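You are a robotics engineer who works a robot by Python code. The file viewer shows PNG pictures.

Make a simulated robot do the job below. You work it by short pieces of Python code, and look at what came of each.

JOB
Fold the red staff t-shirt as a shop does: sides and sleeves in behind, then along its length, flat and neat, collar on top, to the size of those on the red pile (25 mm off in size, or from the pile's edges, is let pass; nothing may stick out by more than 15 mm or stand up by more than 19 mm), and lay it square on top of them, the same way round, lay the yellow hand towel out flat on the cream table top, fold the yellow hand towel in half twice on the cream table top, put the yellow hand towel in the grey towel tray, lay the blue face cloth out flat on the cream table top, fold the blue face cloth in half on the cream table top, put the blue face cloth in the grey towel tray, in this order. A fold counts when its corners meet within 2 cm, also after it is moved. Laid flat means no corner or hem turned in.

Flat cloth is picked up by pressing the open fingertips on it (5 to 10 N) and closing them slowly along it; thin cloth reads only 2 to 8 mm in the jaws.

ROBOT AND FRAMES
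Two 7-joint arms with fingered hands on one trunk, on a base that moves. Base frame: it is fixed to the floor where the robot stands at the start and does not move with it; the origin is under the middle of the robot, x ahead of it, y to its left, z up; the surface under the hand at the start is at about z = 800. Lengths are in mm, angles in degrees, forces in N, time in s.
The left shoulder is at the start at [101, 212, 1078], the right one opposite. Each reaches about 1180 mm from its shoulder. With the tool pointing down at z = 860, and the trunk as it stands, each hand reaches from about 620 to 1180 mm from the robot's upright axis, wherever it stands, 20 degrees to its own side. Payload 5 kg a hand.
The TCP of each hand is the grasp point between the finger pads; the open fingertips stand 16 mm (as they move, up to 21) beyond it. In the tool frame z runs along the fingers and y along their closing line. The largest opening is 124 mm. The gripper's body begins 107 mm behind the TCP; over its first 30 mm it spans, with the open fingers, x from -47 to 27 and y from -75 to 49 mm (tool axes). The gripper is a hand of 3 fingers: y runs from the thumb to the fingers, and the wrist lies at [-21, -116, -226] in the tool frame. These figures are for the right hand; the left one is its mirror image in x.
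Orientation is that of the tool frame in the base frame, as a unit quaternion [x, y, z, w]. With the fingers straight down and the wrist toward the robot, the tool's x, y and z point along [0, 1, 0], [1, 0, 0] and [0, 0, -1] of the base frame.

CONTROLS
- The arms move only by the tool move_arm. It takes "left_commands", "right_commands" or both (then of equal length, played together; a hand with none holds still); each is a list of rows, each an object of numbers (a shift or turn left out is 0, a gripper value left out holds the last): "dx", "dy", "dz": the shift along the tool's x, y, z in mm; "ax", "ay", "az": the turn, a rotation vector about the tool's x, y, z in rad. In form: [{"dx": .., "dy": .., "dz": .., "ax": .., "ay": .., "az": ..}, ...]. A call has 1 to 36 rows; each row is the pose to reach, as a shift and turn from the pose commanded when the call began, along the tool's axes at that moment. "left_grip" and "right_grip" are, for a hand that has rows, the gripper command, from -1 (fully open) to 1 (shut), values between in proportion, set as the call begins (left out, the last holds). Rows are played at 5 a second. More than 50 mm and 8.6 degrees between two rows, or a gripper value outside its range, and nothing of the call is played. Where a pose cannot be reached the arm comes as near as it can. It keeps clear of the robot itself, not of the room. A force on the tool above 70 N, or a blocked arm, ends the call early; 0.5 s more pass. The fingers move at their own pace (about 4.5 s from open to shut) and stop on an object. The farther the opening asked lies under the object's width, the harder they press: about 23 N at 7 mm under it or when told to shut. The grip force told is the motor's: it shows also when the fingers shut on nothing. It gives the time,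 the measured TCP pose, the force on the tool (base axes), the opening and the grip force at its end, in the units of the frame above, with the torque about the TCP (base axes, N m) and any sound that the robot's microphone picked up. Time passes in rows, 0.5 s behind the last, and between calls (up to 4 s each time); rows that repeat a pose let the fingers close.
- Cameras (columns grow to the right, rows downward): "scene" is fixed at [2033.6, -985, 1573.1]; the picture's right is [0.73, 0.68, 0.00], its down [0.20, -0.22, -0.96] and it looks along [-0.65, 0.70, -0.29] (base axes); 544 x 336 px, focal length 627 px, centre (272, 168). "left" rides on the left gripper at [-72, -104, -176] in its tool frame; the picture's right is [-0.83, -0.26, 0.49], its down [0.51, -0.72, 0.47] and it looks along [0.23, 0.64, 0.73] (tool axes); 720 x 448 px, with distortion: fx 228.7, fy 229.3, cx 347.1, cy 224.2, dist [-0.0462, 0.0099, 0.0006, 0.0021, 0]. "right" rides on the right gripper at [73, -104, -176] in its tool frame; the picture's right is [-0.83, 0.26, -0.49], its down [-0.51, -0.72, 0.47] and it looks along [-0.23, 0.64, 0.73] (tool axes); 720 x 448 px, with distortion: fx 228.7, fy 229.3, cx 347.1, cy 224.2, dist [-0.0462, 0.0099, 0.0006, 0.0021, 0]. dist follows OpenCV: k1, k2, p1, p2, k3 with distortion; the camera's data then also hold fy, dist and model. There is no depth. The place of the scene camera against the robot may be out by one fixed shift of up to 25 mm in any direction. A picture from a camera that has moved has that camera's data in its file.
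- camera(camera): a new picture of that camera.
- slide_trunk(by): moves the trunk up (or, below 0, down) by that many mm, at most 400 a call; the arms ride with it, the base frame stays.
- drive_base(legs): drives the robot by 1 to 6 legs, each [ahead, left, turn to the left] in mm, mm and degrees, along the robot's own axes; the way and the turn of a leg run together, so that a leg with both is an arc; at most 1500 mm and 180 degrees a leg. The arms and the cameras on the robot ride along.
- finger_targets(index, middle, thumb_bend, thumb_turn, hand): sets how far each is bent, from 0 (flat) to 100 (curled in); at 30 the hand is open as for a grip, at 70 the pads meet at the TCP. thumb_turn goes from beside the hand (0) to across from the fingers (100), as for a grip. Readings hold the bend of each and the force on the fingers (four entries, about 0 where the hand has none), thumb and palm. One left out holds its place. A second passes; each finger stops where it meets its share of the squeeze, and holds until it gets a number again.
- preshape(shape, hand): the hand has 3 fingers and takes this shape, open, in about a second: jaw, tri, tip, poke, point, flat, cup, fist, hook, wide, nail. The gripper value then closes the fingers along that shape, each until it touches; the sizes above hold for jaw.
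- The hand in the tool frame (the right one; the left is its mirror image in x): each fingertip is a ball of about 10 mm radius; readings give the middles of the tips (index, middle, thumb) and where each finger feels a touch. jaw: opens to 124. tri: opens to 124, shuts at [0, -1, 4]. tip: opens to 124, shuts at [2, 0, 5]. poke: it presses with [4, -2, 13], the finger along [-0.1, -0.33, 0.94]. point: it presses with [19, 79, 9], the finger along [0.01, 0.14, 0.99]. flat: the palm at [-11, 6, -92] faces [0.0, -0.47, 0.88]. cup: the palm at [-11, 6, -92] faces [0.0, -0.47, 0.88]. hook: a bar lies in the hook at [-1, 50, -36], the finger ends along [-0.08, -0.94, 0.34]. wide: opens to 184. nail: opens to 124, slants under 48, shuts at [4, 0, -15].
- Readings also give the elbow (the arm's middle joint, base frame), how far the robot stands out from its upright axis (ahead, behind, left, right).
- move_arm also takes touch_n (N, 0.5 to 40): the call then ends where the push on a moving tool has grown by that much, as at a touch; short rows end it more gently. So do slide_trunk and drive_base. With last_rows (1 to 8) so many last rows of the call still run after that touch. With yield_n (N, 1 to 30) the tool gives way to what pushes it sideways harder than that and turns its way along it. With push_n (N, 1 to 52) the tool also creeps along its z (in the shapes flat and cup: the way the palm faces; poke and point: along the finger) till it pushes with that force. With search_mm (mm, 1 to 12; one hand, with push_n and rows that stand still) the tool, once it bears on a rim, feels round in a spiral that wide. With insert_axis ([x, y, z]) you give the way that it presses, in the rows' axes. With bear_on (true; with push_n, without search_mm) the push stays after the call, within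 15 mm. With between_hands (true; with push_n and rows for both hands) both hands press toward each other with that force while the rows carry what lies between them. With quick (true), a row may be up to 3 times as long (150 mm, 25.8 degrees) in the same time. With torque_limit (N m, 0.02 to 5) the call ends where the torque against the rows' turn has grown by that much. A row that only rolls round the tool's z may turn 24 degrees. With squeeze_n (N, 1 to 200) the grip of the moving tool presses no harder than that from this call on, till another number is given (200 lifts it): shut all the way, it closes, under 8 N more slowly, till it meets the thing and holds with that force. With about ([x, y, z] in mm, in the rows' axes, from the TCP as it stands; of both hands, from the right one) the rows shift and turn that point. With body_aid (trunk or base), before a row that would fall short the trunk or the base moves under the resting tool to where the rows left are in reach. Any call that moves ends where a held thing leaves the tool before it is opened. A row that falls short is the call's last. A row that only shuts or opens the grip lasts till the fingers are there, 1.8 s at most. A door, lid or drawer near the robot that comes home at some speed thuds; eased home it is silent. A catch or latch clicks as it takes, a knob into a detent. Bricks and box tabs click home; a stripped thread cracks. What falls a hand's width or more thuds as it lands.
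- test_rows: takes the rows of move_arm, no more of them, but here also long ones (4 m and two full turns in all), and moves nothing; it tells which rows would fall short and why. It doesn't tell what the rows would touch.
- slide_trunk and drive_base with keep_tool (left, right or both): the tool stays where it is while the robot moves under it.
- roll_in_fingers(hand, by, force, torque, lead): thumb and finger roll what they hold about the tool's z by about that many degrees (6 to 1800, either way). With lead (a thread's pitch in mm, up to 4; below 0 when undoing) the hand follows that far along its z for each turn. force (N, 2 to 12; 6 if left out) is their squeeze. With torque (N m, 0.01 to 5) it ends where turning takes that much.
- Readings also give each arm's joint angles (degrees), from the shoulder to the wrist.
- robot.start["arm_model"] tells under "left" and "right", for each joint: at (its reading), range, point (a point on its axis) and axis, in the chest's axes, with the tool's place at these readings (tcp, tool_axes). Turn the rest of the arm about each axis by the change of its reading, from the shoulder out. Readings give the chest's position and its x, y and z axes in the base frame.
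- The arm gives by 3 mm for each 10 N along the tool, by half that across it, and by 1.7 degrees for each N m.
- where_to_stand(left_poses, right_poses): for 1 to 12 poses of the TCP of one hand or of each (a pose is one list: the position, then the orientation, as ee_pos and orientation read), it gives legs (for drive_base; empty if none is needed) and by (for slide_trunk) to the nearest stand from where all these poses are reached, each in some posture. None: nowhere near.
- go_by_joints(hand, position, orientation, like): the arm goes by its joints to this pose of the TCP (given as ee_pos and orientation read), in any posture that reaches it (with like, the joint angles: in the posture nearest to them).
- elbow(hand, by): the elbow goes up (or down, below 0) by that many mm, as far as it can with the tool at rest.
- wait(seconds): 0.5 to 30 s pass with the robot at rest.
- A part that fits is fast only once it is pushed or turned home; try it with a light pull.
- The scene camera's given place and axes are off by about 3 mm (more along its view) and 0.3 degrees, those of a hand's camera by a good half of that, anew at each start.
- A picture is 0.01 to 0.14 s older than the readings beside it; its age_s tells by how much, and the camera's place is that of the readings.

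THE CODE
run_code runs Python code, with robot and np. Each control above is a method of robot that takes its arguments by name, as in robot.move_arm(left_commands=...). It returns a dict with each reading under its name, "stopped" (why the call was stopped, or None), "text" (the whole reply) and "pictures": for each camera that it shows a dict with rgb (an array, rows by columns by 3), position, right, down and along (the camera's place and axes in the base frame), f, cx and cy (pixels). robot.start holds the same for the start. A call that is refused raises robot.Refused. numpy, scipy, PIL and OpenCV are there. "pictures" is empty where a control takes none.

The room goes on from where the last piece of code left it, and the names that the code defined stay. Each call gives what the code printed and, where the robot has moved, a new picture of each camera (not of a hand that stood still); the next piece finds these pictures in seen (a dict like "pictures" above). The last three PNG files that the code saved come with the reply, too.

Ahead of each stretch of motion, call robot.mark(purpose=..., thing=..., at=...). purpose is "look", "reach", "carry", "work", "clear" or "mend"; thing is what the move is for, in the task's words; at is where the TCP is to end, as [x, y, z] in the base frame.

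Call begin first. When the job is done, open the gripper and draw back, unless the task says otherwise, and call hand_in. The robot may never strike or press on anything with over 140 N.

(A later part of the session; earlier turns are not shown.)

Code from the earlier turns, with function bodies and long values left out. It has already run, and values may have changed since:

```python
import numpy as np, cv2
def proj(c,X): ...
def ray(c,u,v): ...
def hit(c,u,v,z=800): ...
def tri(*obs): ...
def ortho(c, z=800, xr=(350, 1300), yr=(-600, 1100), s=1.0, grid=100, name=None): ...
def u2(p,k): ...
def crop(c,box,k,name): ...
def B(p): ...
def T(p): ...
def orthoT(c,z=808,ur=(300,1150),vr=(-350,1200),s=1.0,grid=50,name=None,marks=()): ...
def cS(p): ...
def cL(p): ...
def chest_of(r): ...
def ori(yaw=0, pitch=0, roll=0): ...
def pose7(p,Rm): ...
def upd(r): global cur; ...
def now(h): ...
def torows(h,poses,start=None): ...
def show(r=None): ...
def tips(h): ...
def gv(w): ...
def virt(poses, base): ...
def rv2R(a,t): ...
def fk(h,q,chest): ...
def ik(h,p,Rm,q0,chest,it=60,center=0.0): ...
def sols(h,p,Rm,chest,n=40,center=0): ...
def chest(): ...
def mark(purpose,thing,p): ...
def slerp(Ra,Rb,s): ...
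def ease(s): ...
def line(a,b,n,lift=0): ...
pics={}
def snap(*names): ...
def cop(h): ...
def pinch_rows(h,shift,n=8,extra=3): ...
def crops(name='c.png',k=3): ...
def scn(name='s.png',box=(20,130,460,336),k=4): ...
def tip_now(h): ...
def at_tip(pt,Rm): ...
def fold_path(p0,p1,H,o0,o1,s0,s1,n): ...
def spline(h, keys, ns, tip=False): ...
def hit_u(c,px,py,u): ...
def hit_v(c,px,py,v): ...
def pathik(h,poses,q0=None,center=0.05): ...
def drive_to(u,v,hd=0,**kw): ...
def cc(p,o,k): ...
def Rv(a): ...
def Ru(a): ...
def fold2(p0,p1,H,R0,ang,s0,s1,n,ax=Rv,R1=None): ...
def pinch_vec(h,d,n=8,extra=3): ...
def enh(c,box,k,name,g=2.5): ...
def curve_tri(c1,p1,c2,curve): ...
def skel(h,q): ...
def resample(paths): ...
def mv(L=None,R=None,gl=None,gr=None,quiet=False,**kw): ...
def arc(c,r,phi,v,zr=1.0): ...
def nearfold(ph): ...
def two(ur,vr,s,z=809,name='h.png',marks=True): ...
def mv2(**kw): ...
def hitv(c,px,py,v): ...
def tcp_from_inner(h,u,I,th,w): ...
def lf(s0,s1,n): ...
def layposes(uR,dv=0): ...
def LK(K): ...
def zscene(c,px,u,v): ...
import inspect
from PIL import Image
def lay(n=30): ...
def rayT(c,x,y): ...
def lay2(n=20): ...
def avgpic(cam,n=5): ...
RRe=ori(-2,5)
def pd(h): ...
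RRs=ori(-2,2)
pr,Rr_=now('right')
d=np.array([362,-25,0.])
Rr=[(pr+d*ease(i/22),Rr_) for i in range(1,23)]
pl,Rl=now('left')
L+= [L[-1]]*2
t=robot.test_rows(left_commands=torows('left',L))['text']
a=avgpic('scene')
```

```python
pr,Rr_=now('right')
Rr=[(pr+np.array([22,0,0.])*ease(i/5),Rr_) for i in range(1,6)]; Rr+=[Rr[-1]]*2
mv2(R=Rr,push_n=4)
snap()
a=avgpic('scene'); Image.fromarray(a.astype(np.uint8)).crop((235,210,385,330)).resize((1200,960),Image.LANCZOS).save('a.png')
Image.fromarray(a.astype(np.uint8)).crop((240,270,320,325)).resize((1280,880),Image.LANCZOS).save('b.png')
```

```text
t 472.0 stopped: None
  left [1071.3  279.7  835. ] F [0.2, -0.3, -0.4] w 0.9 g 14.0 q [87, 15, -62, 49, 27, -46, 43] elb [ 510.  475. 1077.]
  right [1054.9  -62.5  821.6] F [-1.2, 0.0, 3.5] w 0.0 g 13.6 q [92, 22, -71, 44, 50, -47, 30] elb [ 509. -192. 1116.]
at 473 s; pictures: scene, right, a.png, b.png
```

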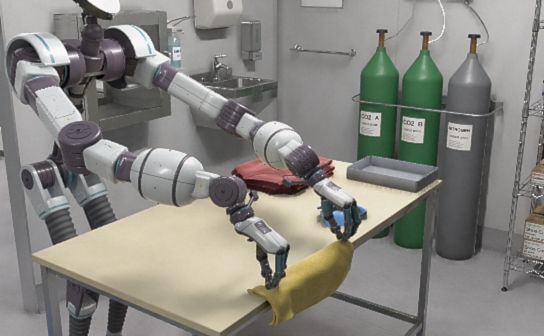

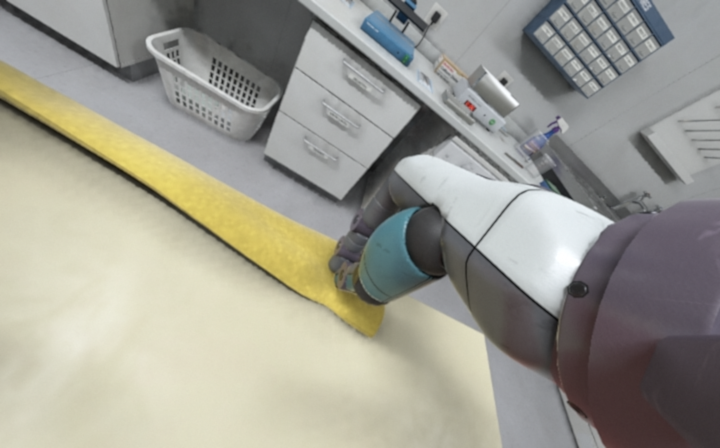

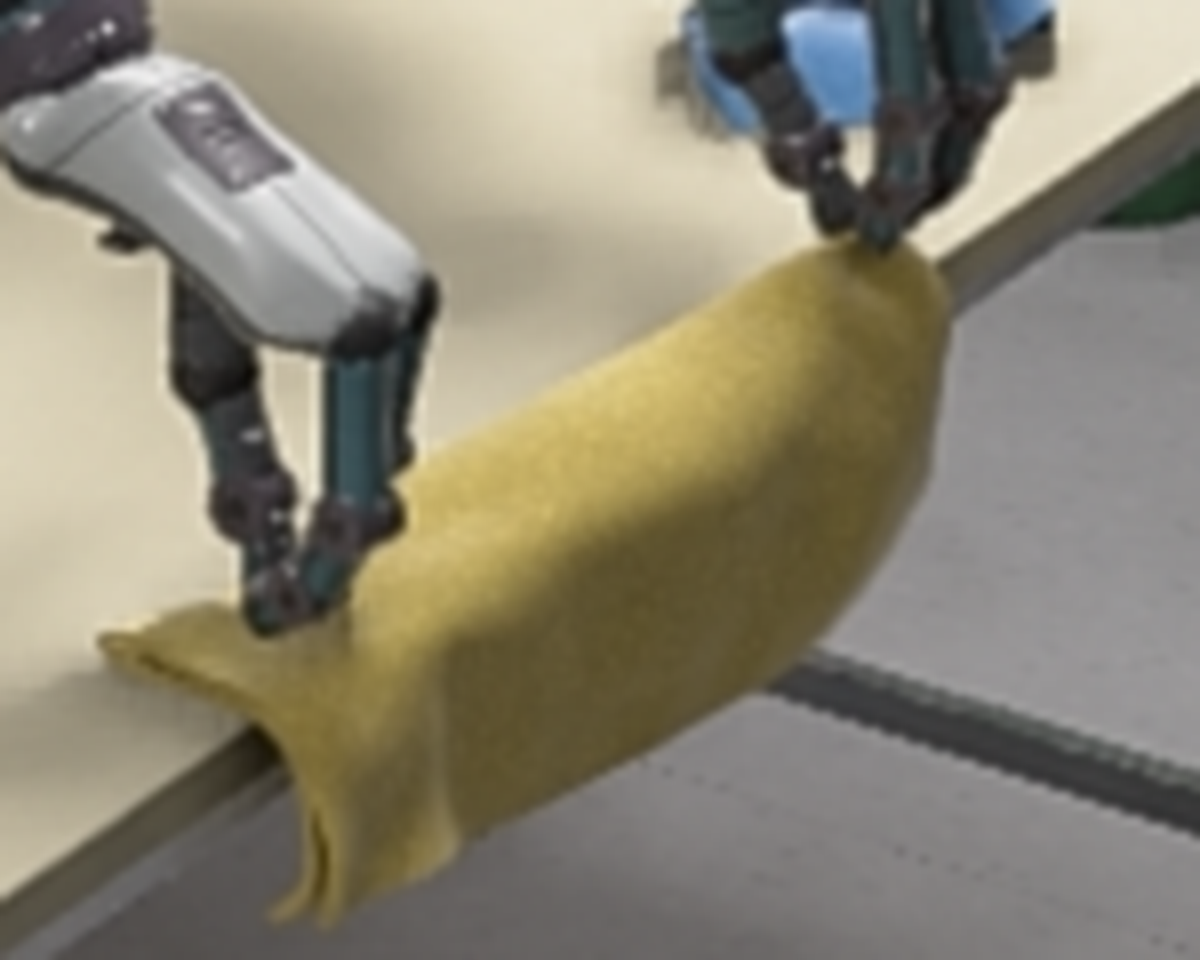

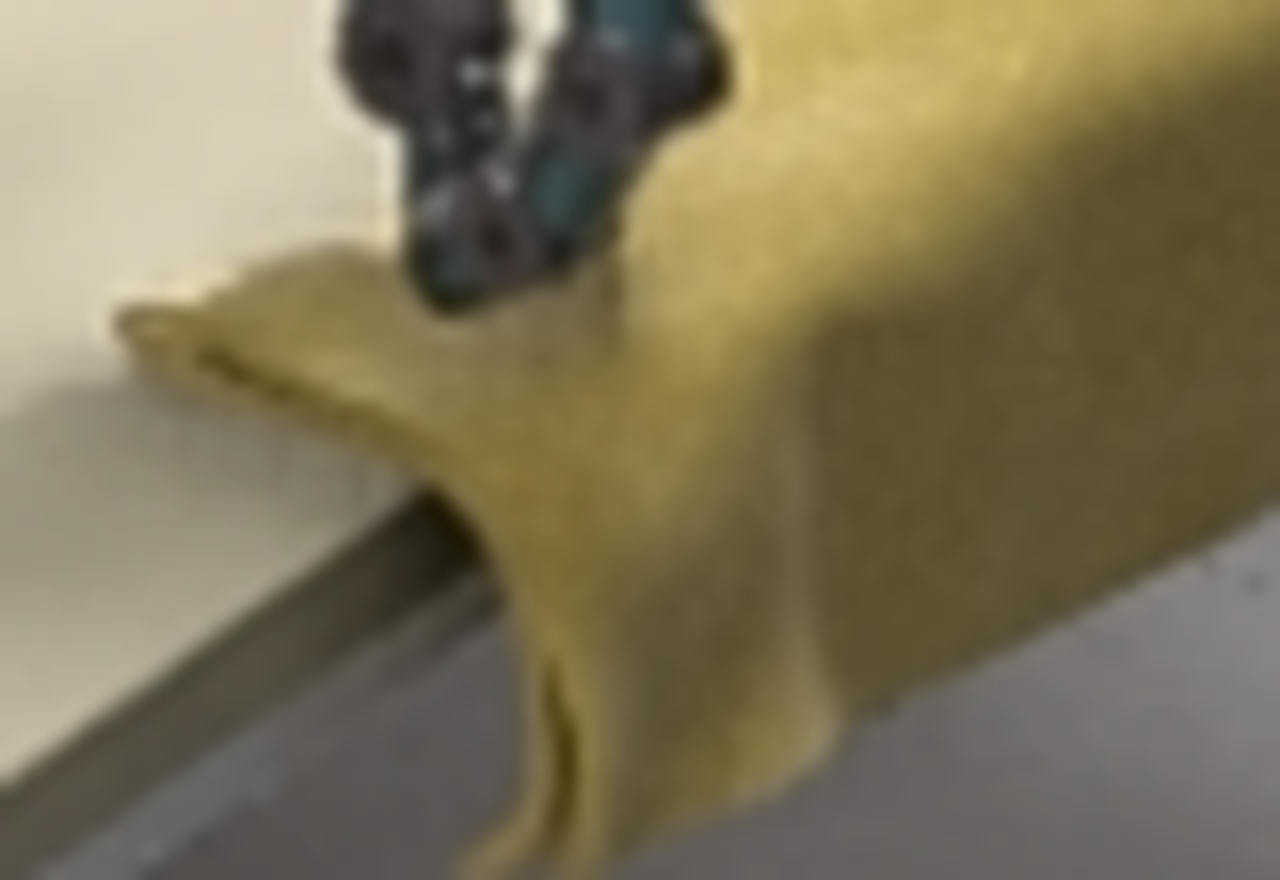

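```python
pl,Rl=now('left'); pr,Rr_=now('right')
L=spline('left',[(np.array([985,281,829.]),ori(2,14)),(np.array([830,250,829.]),ori(2,14))],[8,9])
Rr=spline('right',[(np.array([1010,-63,pr[2]]),Rr_),(np.array([868,-96,pr[2]]),Rr_)],[8,9])
mark('mend','yellow hand towel, tucked hem',[830,250,829])
r=mv(L,Rr)
snap()
a=avgpic('scene'); Image.fromarray(a.astype(np.uint8)).crop((180,195,340,305)).resize((1280,880),Image.LANCZOS).save('a.png')
two((780,1040),(-200,320),1.8,z=811)
```

```text
t 476.6 stopped: None
  left [830.7 250.4 828.1] F [0.5, -0.4, 0.3] w 0.9 g 13.9 q [71, 34, -64, 100, 10, -70, 66] elb [ 398.  619. 1005.]
  right [868.6 -95.5 821.7] F [0.7, 0.6, 4.0] w 0.0 g 13.7 q [82, 47, -72, 89, 39, -57, 52] elb [ 388. -369. 1100.]
at 477 s; pictures: scene, right, left, a.png, h.png
```

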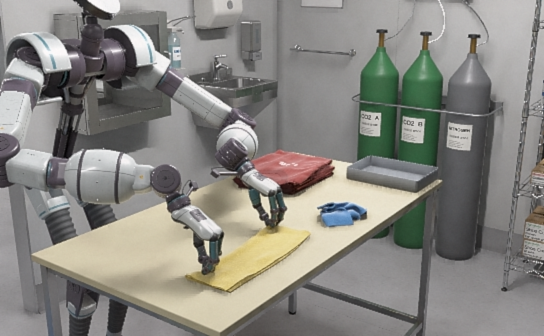

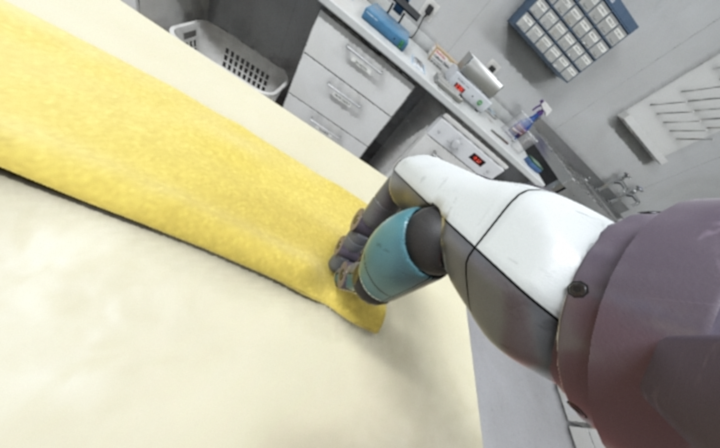

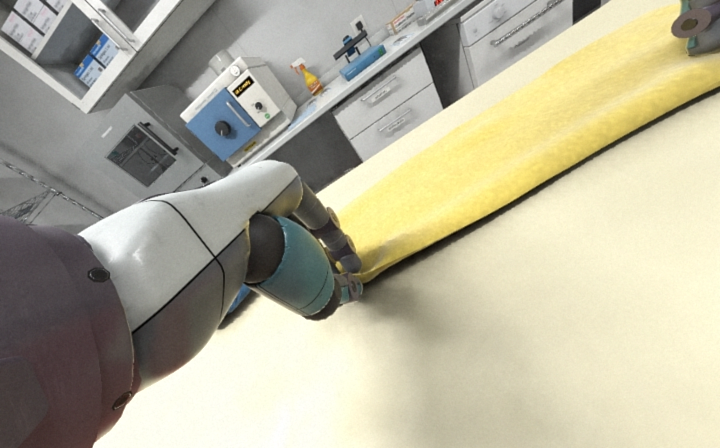

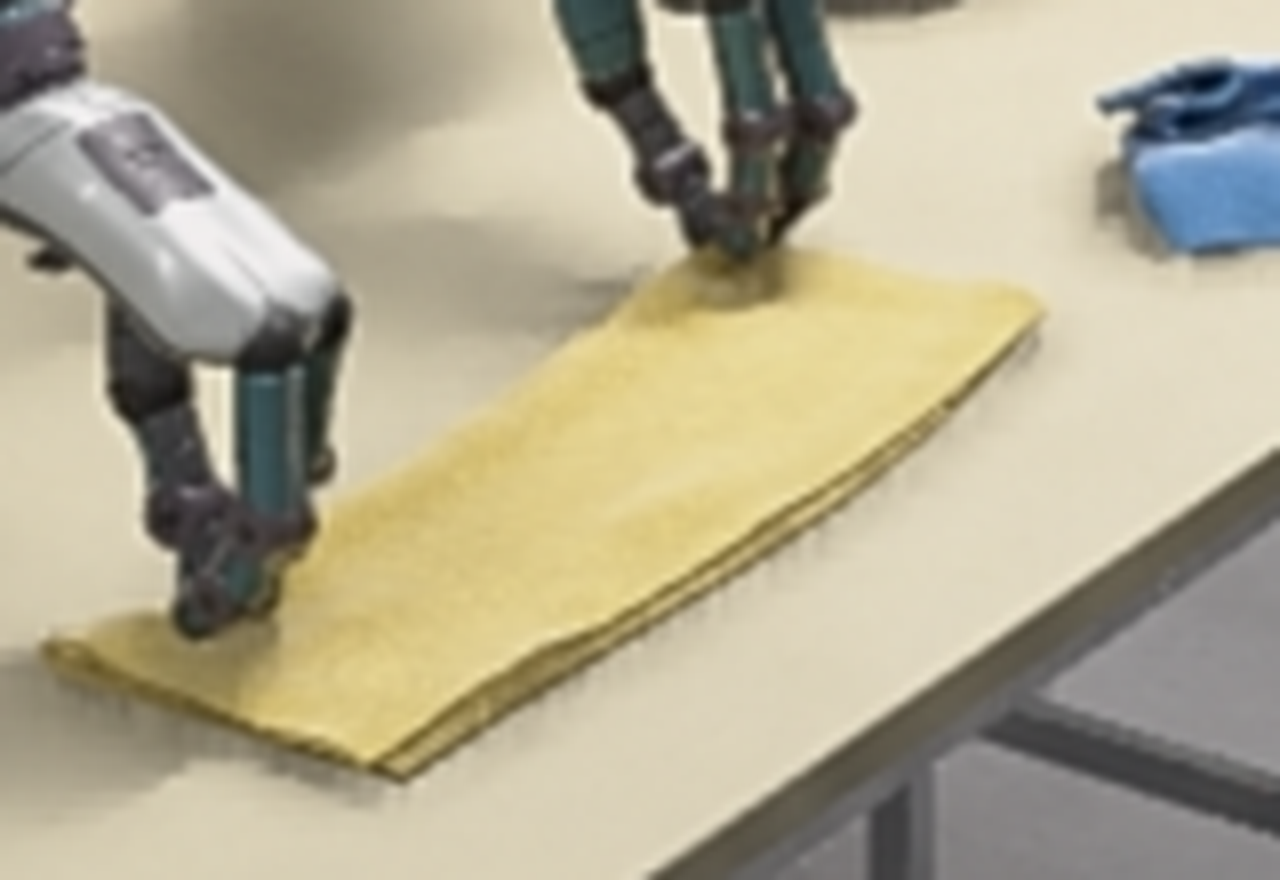

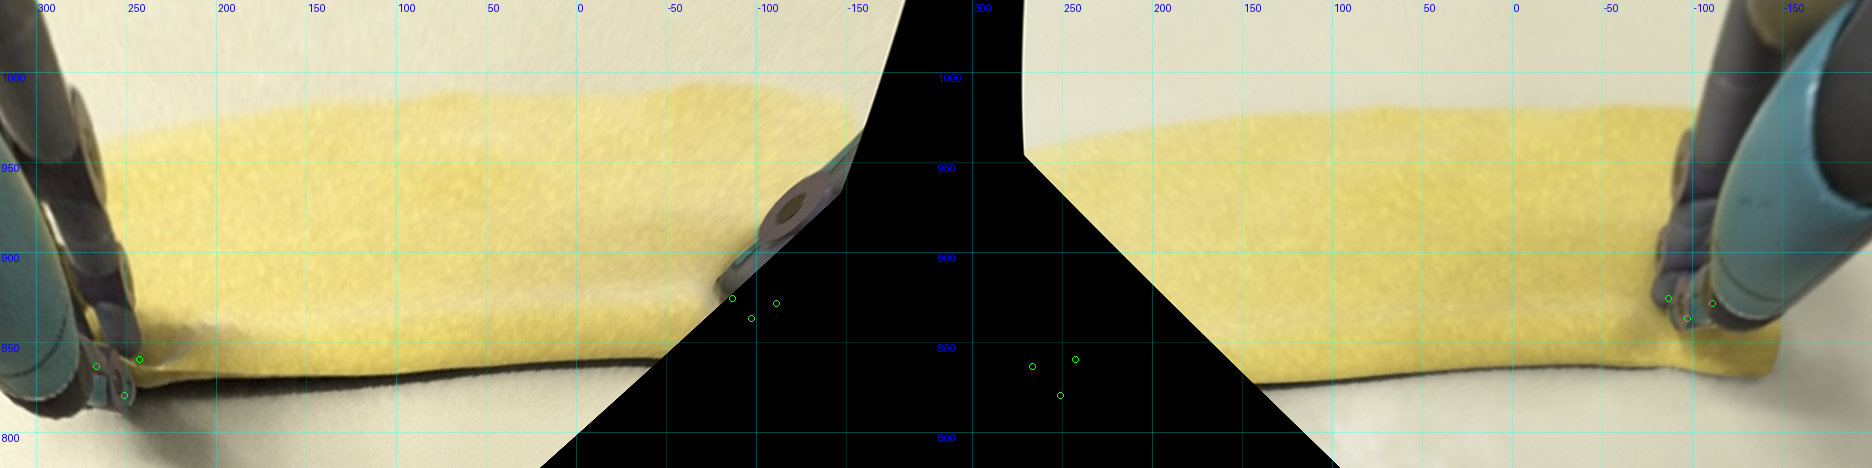

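```python
def foldpath(h,u,v0,v1,z0,z1,H,n=26,p0=50,p1=-40,s_end=1.0):
    out=[]
    for i in range(0,n+1):
        s=ease(i/n)*s_end; a=np.pi*s
        v=(v0+v1)/2-(v1-v0)/2*np.cos(a); z=z0+(z1-z0)*s+H*np.sin(a)
        pit=p0+(p1-p0)*s
        R=ori(90,pit) if h=='right' else ori(-90,-pit)
        out.append((np.array([u,v,z])-4.5*R[:,2],R))
    return out
import itertools
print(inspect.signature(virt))
for base in [(23,-110,0),(60,-110,0)]:
  for uL,uR in [(660,760),(760,660)]:
    Lp=foldpath('left',uL,-305,81,813,822,165,n=8); Rp=foldpath('right',uR,-305,81,813,822,165,n=8)
    try:
        t=robot.test_rows(left_commands=torows('left',virt(Lp,base)),right_commands=torows('right',virt(Rp,base)))['text']
    except Exception as e: t=str(e)
    print(base,uL,uR,t[:500].split('left fingertips')[0])
```

```text
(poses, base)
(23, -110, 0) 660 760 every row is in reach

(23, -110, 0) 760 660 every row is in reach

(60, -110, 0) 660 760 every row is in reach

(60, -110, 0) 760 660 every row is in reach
at 477 s; pictures: scene
```

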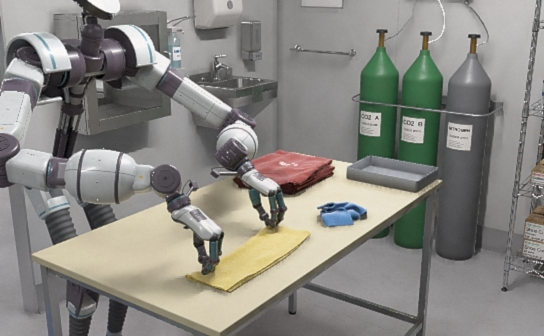

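```python
pl,Rl=now('left'); pr,Rr_=now('right')
L=spline('left',[(np.array([657,69,828.]),ori(2,30))],[16])
Rr=spline('right',[(np.array([678,-275,pr[2]]),Rr_)],[16])
t=robot.test_rows(left_commands=torows('left',L),right_commands=torows('right',Rr))['text']; print(t[:300])
if t.startswith('every'):
    mark('work','slide the yellow hand towel to the table end for its second fold',[678,-275,822])
    r=mv(L,Rr)
    snap()
    a=avgpic('scene'); Image.fromarray(a.astype(np.uint8)).crop((70,195,260,325)).resize((1330,910),Image.LANCZOS).save('a.png')
    two((580,860),(-380,140),1.8,z=808)
```

```text
every row is in reach
left fingertips at the last pose, as now bent (base frame): [[654.0, 144.0, 829.0], [647.0, 167.0, 826.0], [634.0, 150.0, 819.0]]
right fingertips at the last pose, as now bent (base frame): [[711.0, -178.0, 816.0], [711.0, -203.0, 817.0], [702.0, -190.0, 818.0]]
t 480.0 stopped: None
  left [656.7  68.1 828.5] F [0.6, -0.4, -0.2] w 0.9 g 14.1 q [61, 21, -77, 114, -25, -90, 78] elb [367. 515. 913.]
  right [ 677.4 -274.6  821.9] F [0.8, 0.8, 3.8] w 0.0 g 13.6 q [71, 77, -71, 111, 40, -44, 55] elb [ 191. -503. 1188.]
at 480 s; pictures: scene, right, left, a.png, h.png
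```

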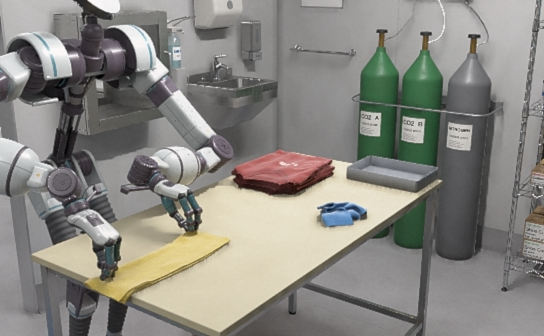

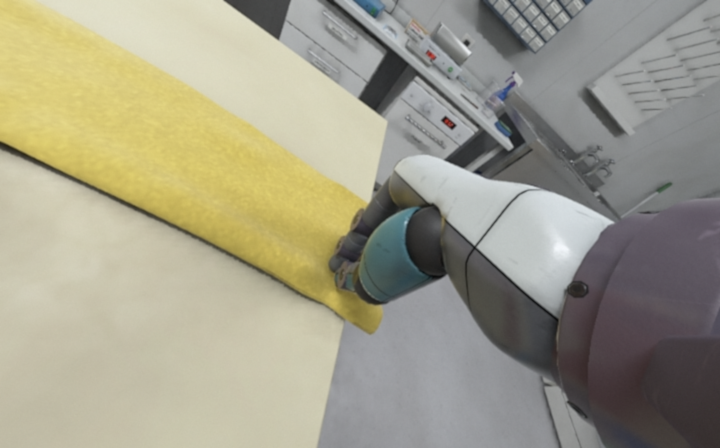

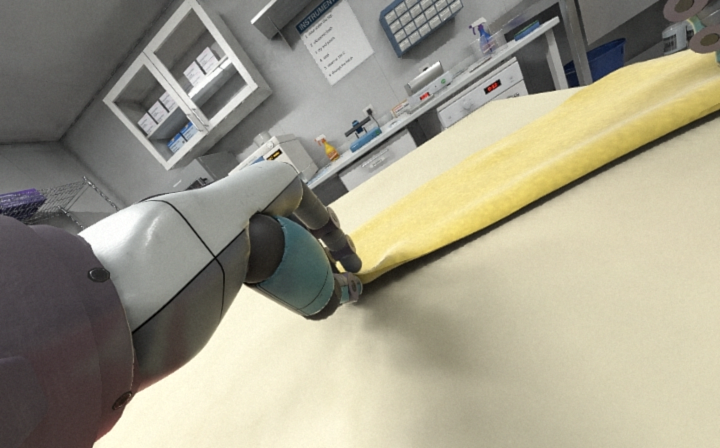

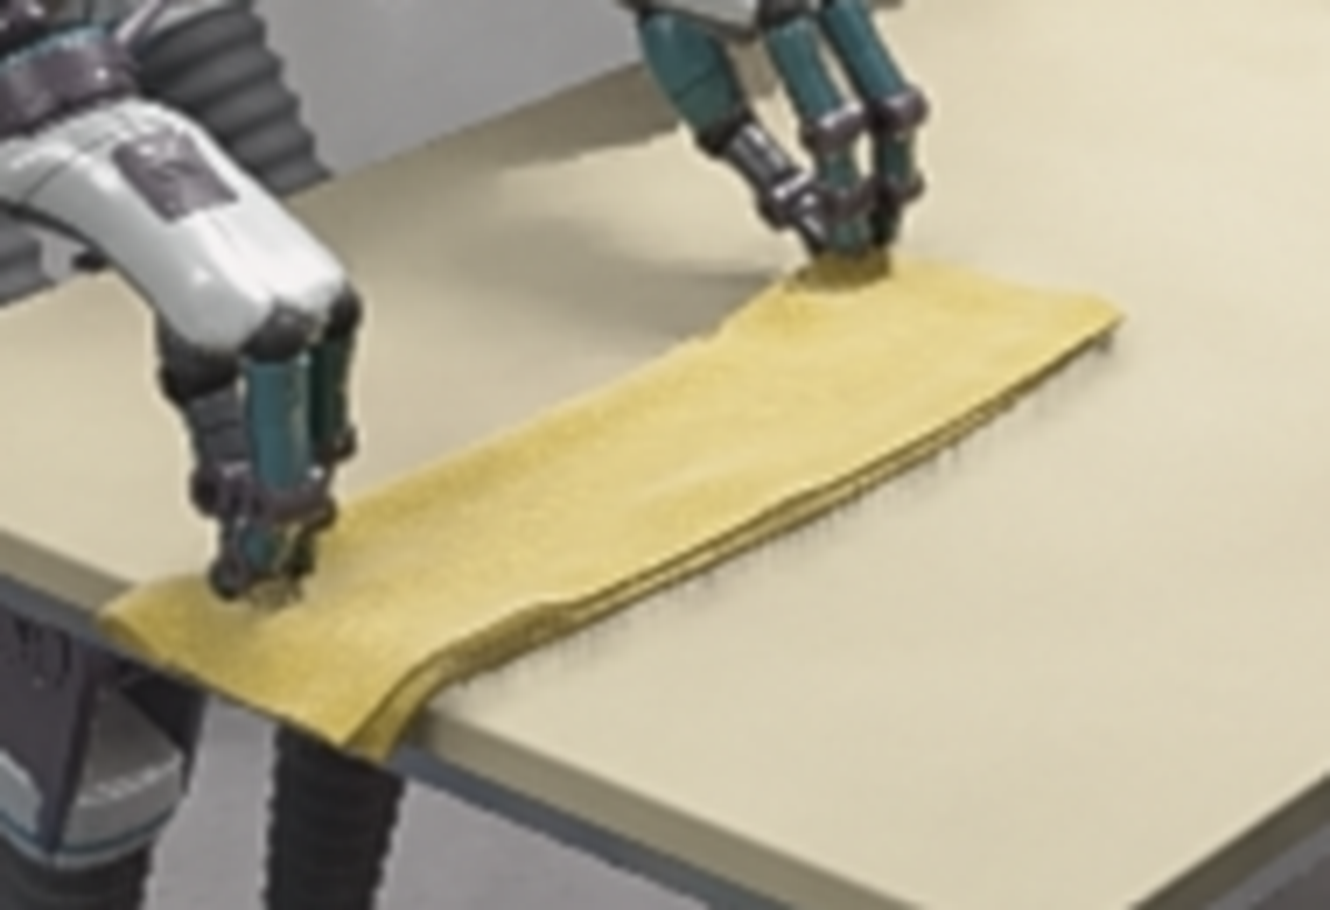

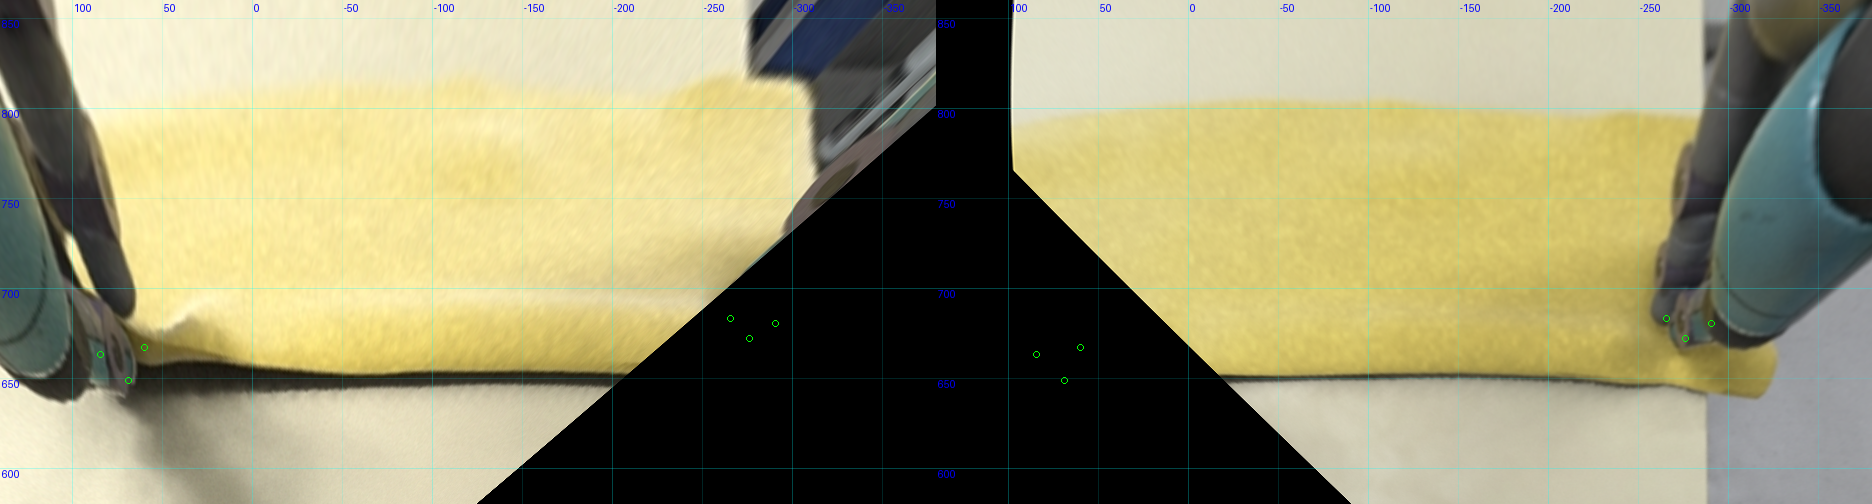

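```python
pl,Rl=now('left'); pr,Rr_=now('right')
mark('clear','yellow hand towel',[660,20,930])
L=[(pl,Rl)]*3+spline('left',[(pl+[-24,0,4],Rl),(np.array([625,60,880.]),ori(-25,15)),(np.array([665,0,935.]),ori(-85,-10))],[3,4,8])
Rr=[(pr,Rr_)]*4+spline('right',[(pr+[0,0,30],Rr_),(np.array([720,-200,905.]),ori(35,5)),(np.array([770,-110,925.]),ori(85,15))],[3,5,6])
print([round(np.linalg.norm(a[0]-b[0])) for a,b in zip(L,Rr)])
t=robot.test_rows(left_commands=torows('left',L),right_commands=torows('right',Rr))['text']; print(t[:300])
```

```text
[343, 343, 343, 344, 345, 346, 346, 339, 325, 306, 285, 263, 239, 213, 189, 169, 157, 152]
every row is in reach
left fingertips at the last pose, as now bent (base frame): [[654.0, 75.0, 928.0], [677.0, 84.0, 929.0], [659.0, 95.0, 934.0]]
right fingertips at the last pose, as now bent (base frame): [[769.0, -7.0, 920.0], [794.0, -9.0, 921.0], [780.0, -16.0, 920.0]]
at 480 s; pictures: scene
```

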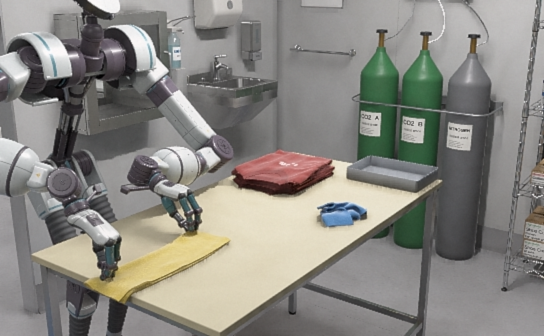

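```python
r=mv(L,Rr,gv(26),gv(44))
snap(); Y14=dict(pics)
two((580,860),(-380,140),1.8,z=810,name='a.png')
mark('reach','yellow hand towel, overhanging end',[665,-305,813])
r=drive_to(23,-110,0)
snap(); Y15=dict(pics)
two((580,860),(-380,140),1.8,z=808,name='b.png')
a=avgpic('scene'); Image.fromarray(a.astype(np.uint8)).crop((70,195,260,325)).resize((1330,910),Image.LANCZOS).save('c.png')
```

```text
t 485.4 stopped: None
  left [6.657e+02 1.000e-01 9.352e+02] F [0.0, -0.5, 0.0] w 25.6 g 0.1 q [95, 18, -78, 95, 78, -70, -12] elb [ 527.  492. 1132.]
  right [ 769.4 -110.3  924.1] F [-0.3, 0.3, 0.3] w 44.8 g 0.0 q [83, 54, -62, 80, 122, -68, -74] elb [ 353. -413. 1133.]
t 488.7 stopped: None
  left [ 664.4 -269.1  934.5] F [0.3, -0.5, -0.3] w 25.6 g 0.0 q [95, 18, -78, 95, 78, -70, -11] elb [ 527.  222. 1134.]
  right [ 768.8 -379.4  923.9] F [-0.1, 0.2, 0.4] w 44.8 g 0.1 q [83, 54, -63, 80, 122, -68, -74] elb [ 351. -681. 1133.]
base [  18. -101.    0.] -0.40000000000000036
at 489 s; pictures: scene, right, left, a.png, b.png, c.png
```

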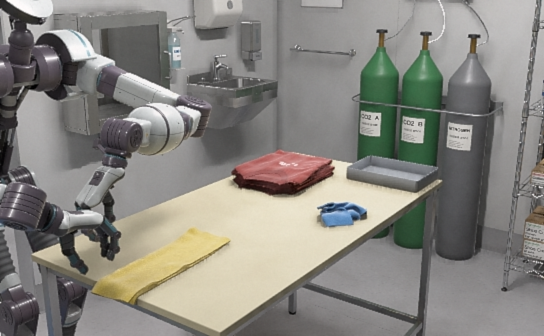

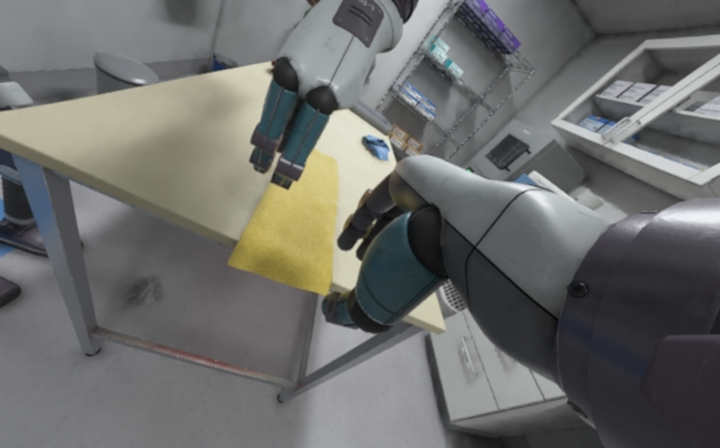

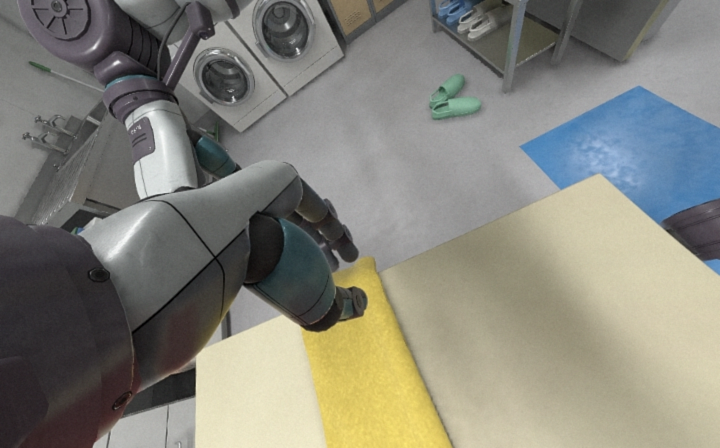

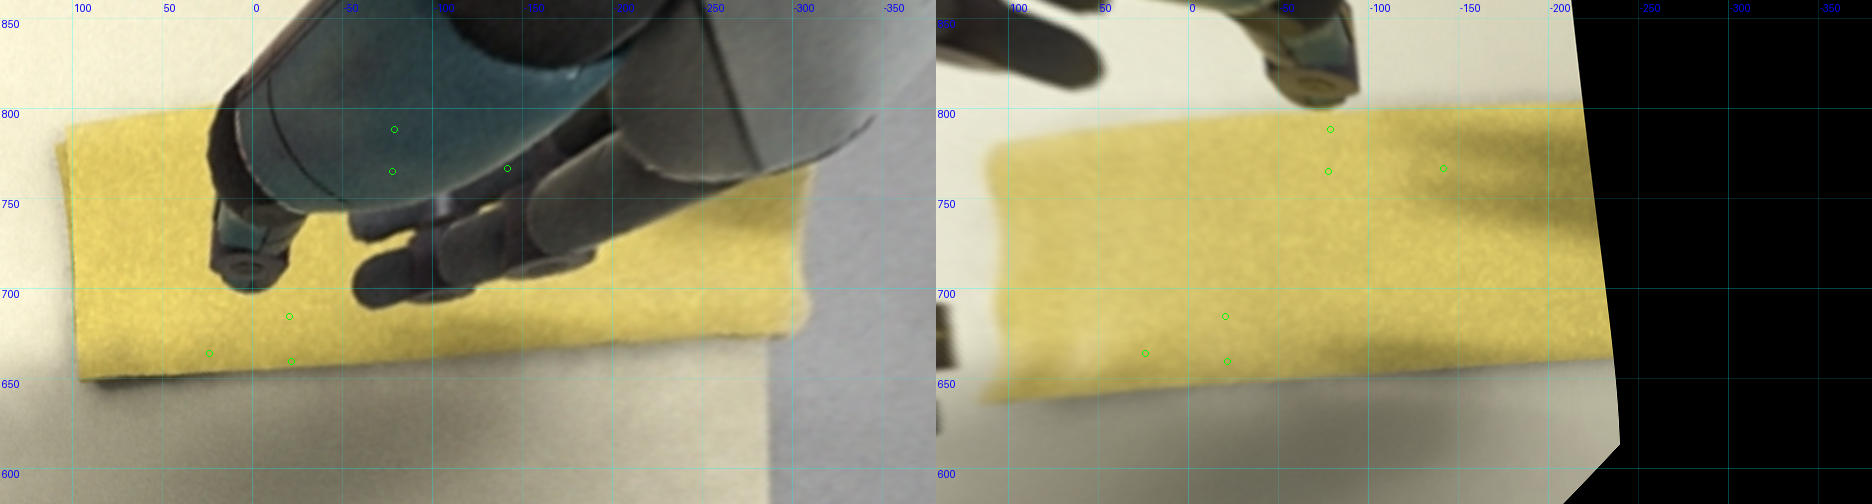

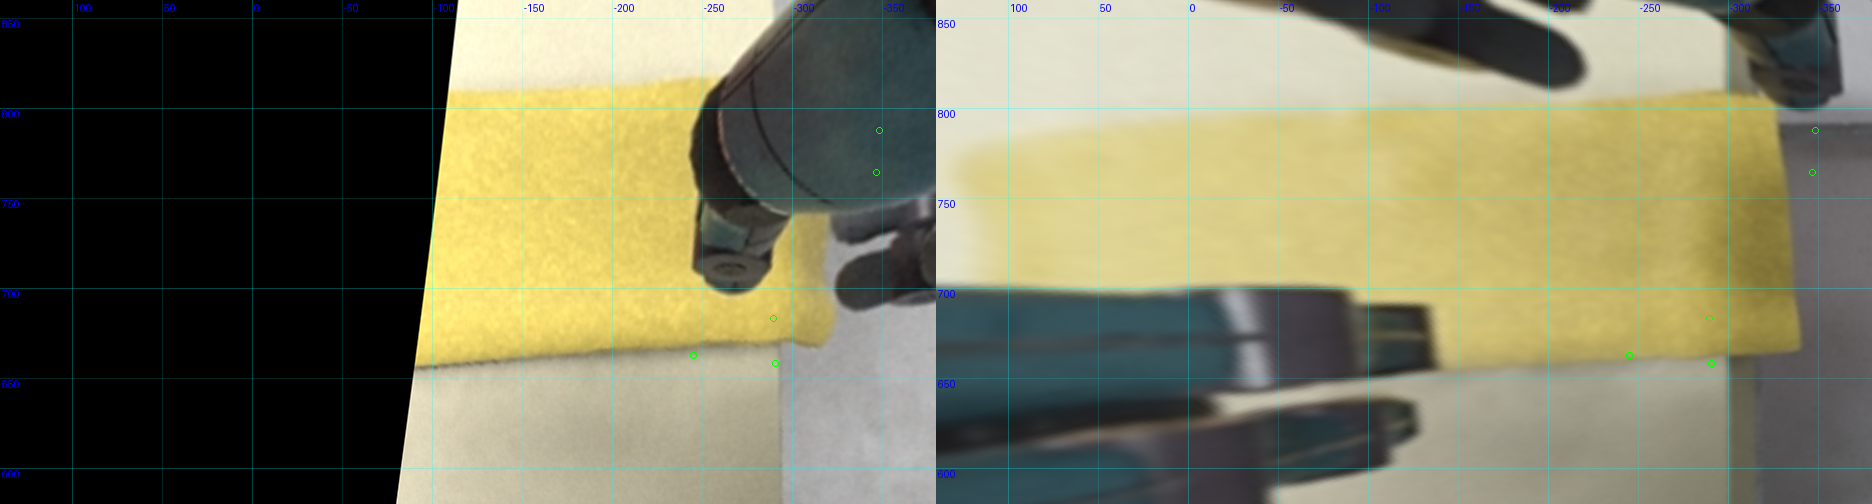

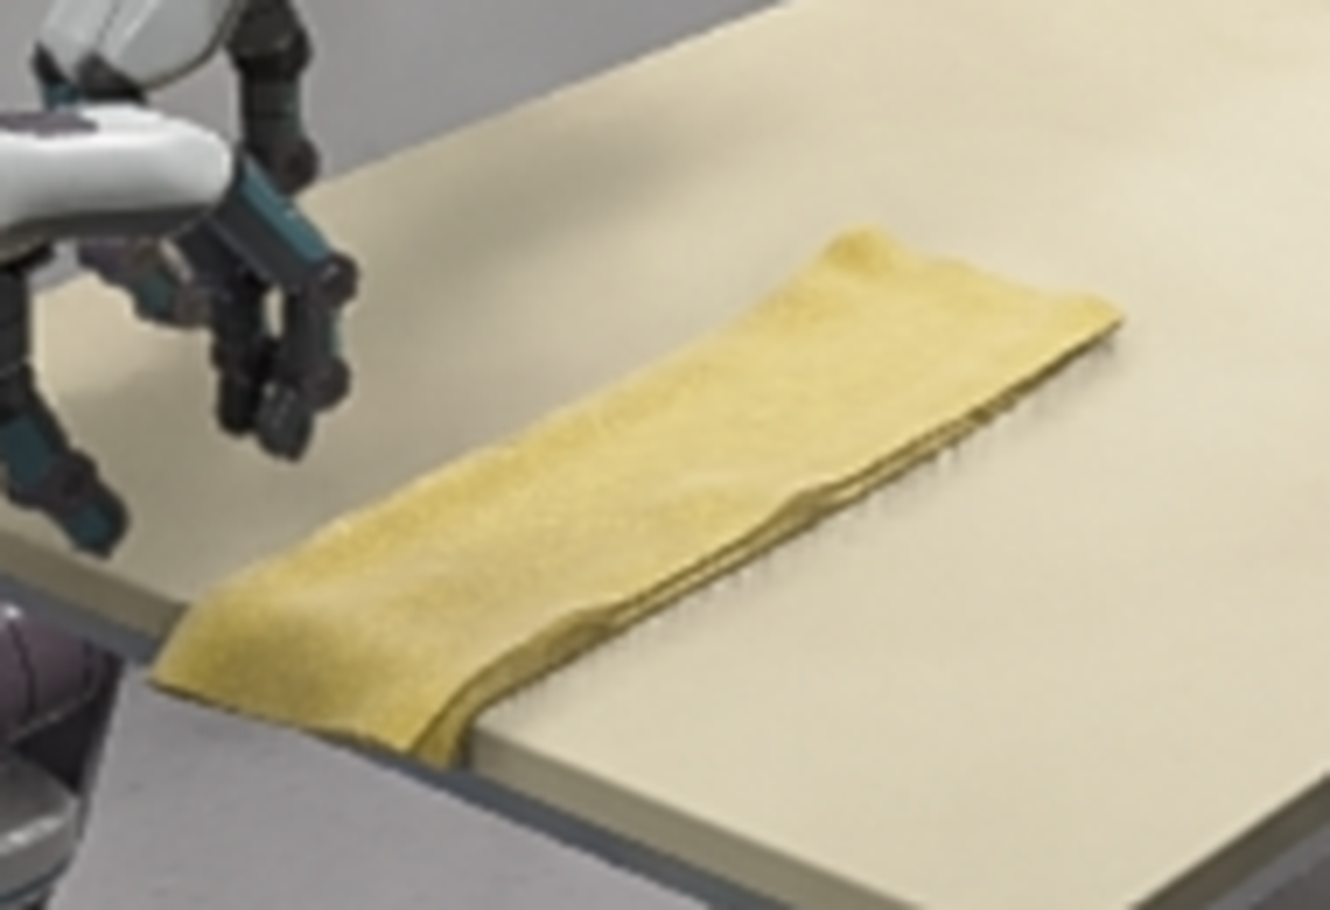

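```python
a=avgpic('scene'); Image.fromarray(a.astype(np.uint8)).crop((85,270,155,315)).resize((1260,810),Image.LANCZOS).save('a.png')
a=avgpic('right'); Image.fromarray(np.clip((a-30)*1.5,0,255).astype(np.uint8)).crop((215,220,345,310)).resize((1300,900),Image.LANCZOS).save('b.png')
a=avgpic('left'); Image.fromarray(np.clip((a-30)*1.3,0,255).astype(np.uint8)).crop((290,230,420,330)).resize((1170,900),Image.LANCZOS).save('c.png')
```

```text
at 489 s; pictures: a.png, b.png, c.png
```

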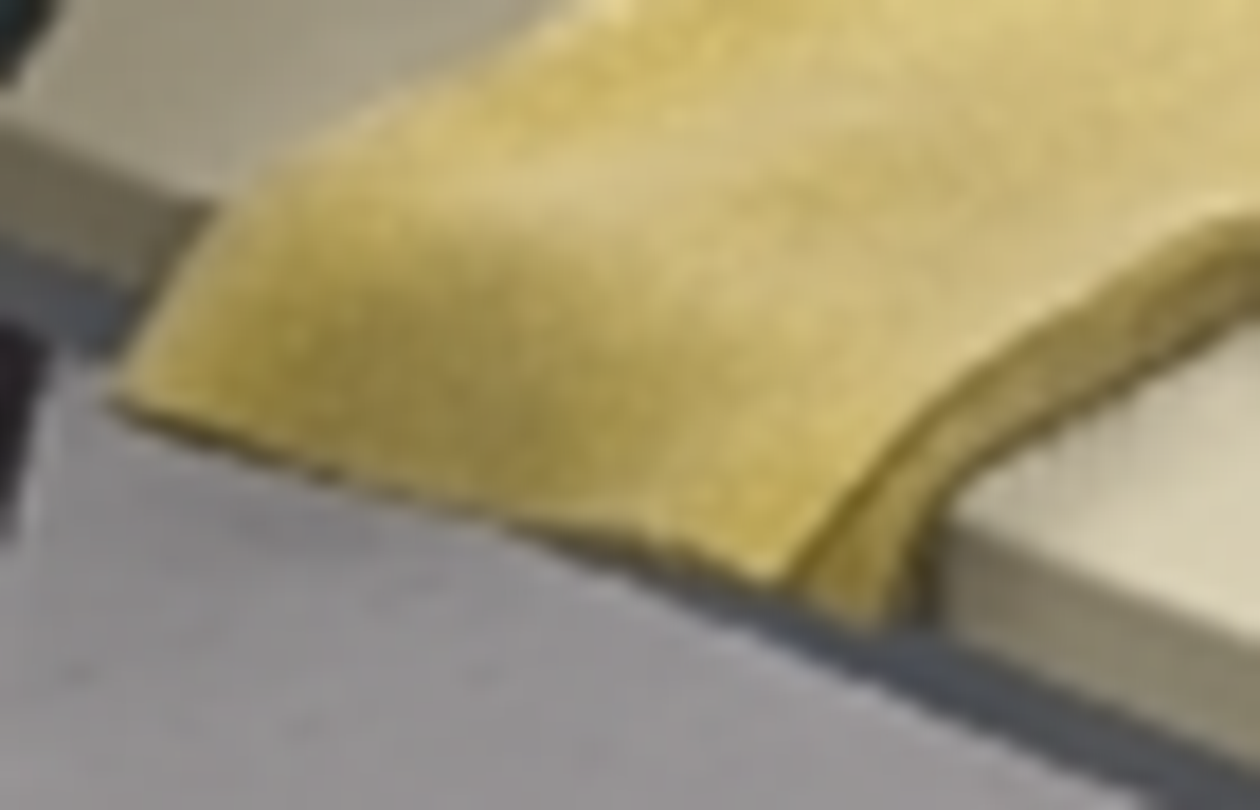

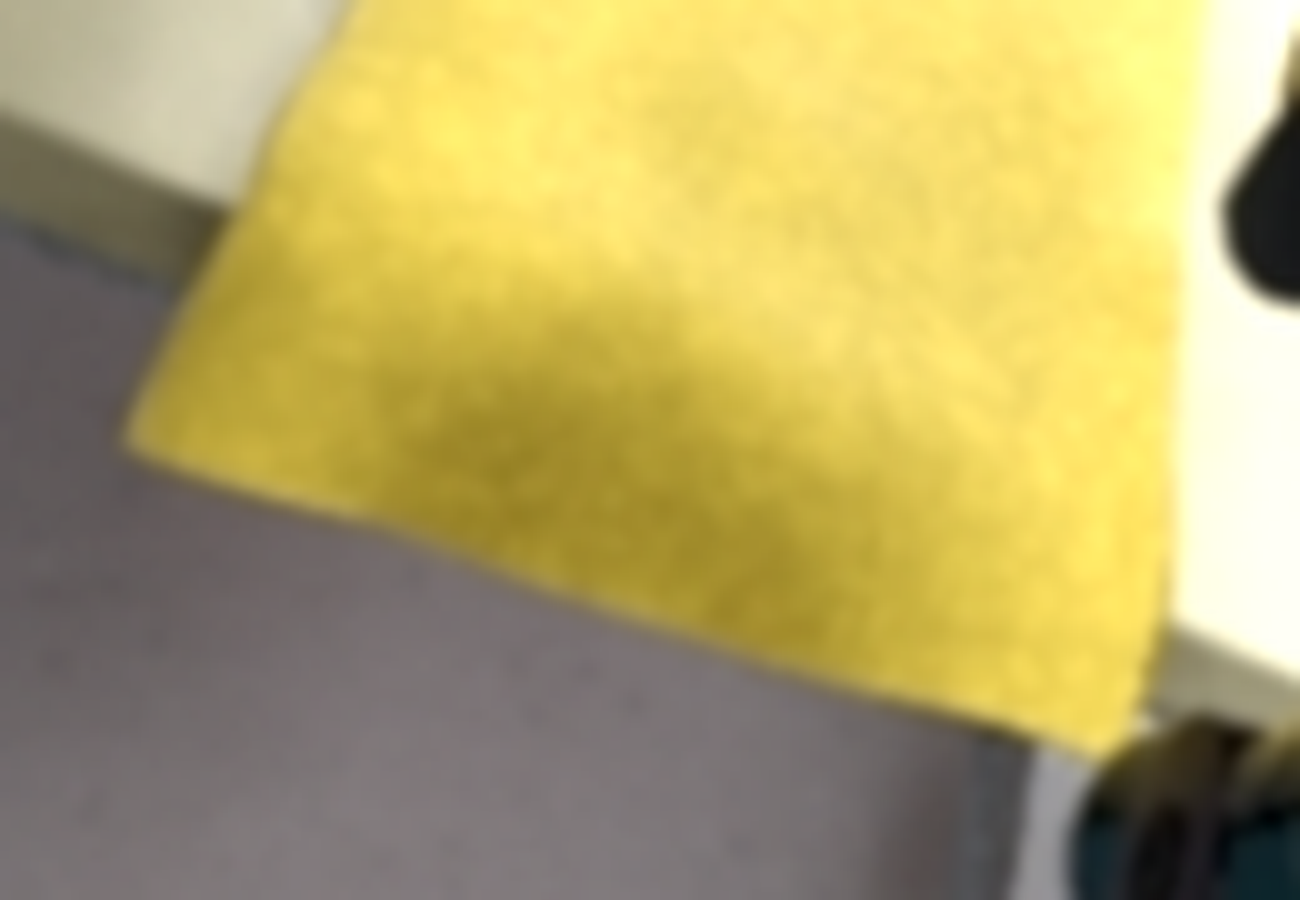

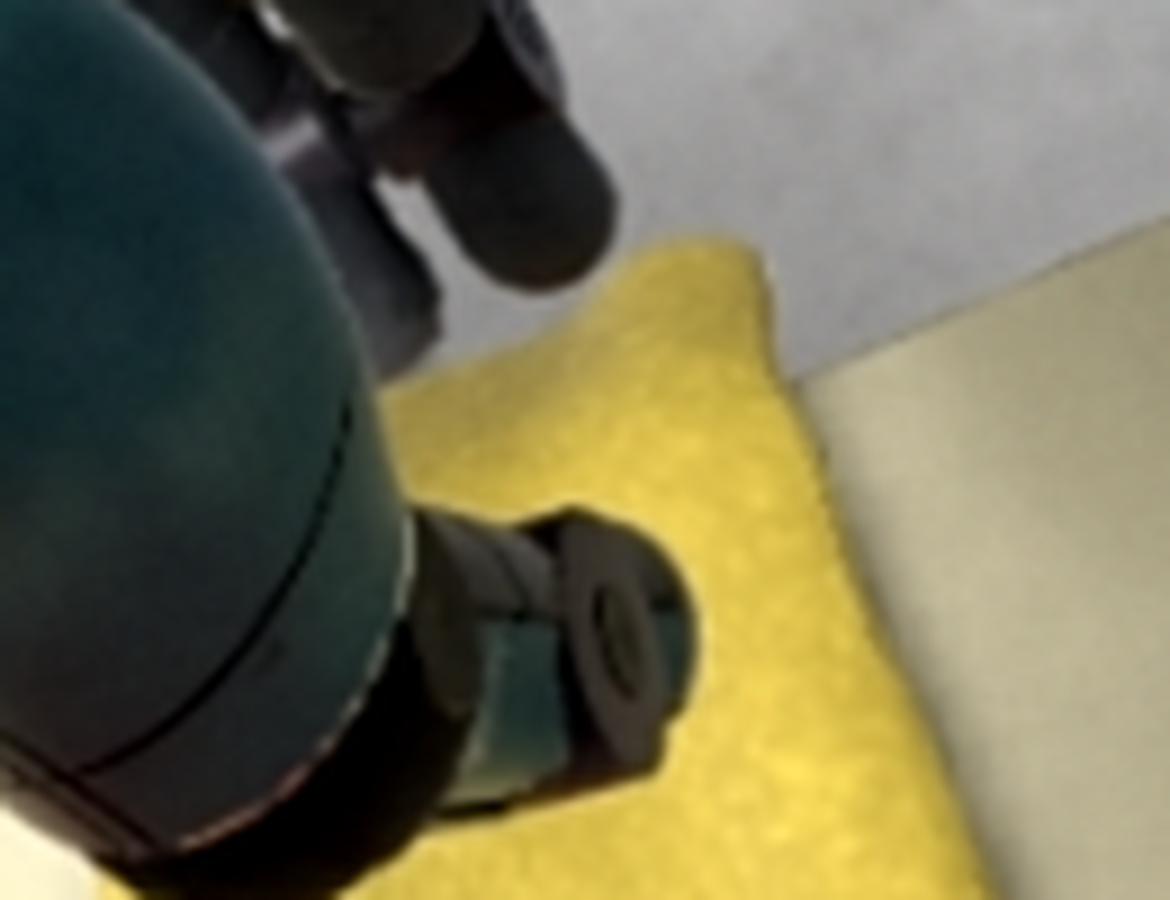

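```python
sc=pics['scene']; cl=pics['left']; cr=pics['right']
for nm,obs in [('fold LR',((cl,372.8,256.7),(cr,227.5,264))),('fold RS',((sc,91.1,292.2),(cr,227.5,264))),('fold LS',((sc,91.1,292.2),(cl,372.8,256.7))),
               ('top far RS',((sc,128.6,302.8),(cr,325,296))),
               ('edge near LR',((cl,378.5,272.5),(cr,238.5,241))),('edge near RS',((sc,97.2,281.4),(cr,238.5,241))),('edge far RS',((sc,137.7,298),(cr,332,282)))]:
    X,res=tri(*obs); print(nm,np.round(T(X),1),np.round(res,1))
for nm,c,x,y in [('R edge',cr,215,231),('R edge',cr,345,288),('R bot',cr,215,242),('L edge',cl,420,254),('S edge',sc,85,276.5),('S edge',sc,155,306)]:
    print(nm,np.round(T(hit(c,x,y,803)),1))
for nm,x,y in [('low far',133.6,305),('top far',128.6,302.8),('fold',91.1,292.2)]:
    o,d=rayT(sc,x,y); print(nm,[np.round(o+d*(z-o[2])/d[2]) for z in (770,780,790,800)])
```

```text
fold LR [ 669.1 -324.8  789.1] [4. 4.]
fold RS [ 665.3 -326.6  789.3] [0.1 0.1]
fold LS [ 670.4 -326.1  790.7] [3.5 3.5]
top far RS [ 804.9 -323.6  802.9] [0. 0.]
edge near LR [ 666.2 -294.   802.8] [3.2 3.2]
edge near RS [ 663.6 -302.8  810.3] [0.8 0.8]
edge far RS [ 811.1 -298.8  807.4] [0.4 0.4]
R edge [ 630.8 -296.5  803. ]
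R edge [ 837.8 -295.   803. ]
R bot [ 639.1 -312.9  803. ]
L edge [ 604.1 -294.3  803. ]
S edge [ 603.7 -295.8  803. ]
S edge [ 869.  -296.8  803. ]
low far [array([ 777., -285.,  770.]), array([ 791., -297.,  780.]), array([ 805., -309.,  790.]), array([ 819., -320.,  800.])]
top far [array([ 758., -285.,  770.]), array([ 773., -297.,  780.]), array([ 787., -308.,  790.]), array([ 801., -320.,  800.])]
fold [array([ 635., -304.,  770.]), array([ 651., -316.,  780.]), array([ 666., -328.,  790.]), array([ 682., -339.,  800.])]
at 489 s; pictures: none, as the robot has not moved
```

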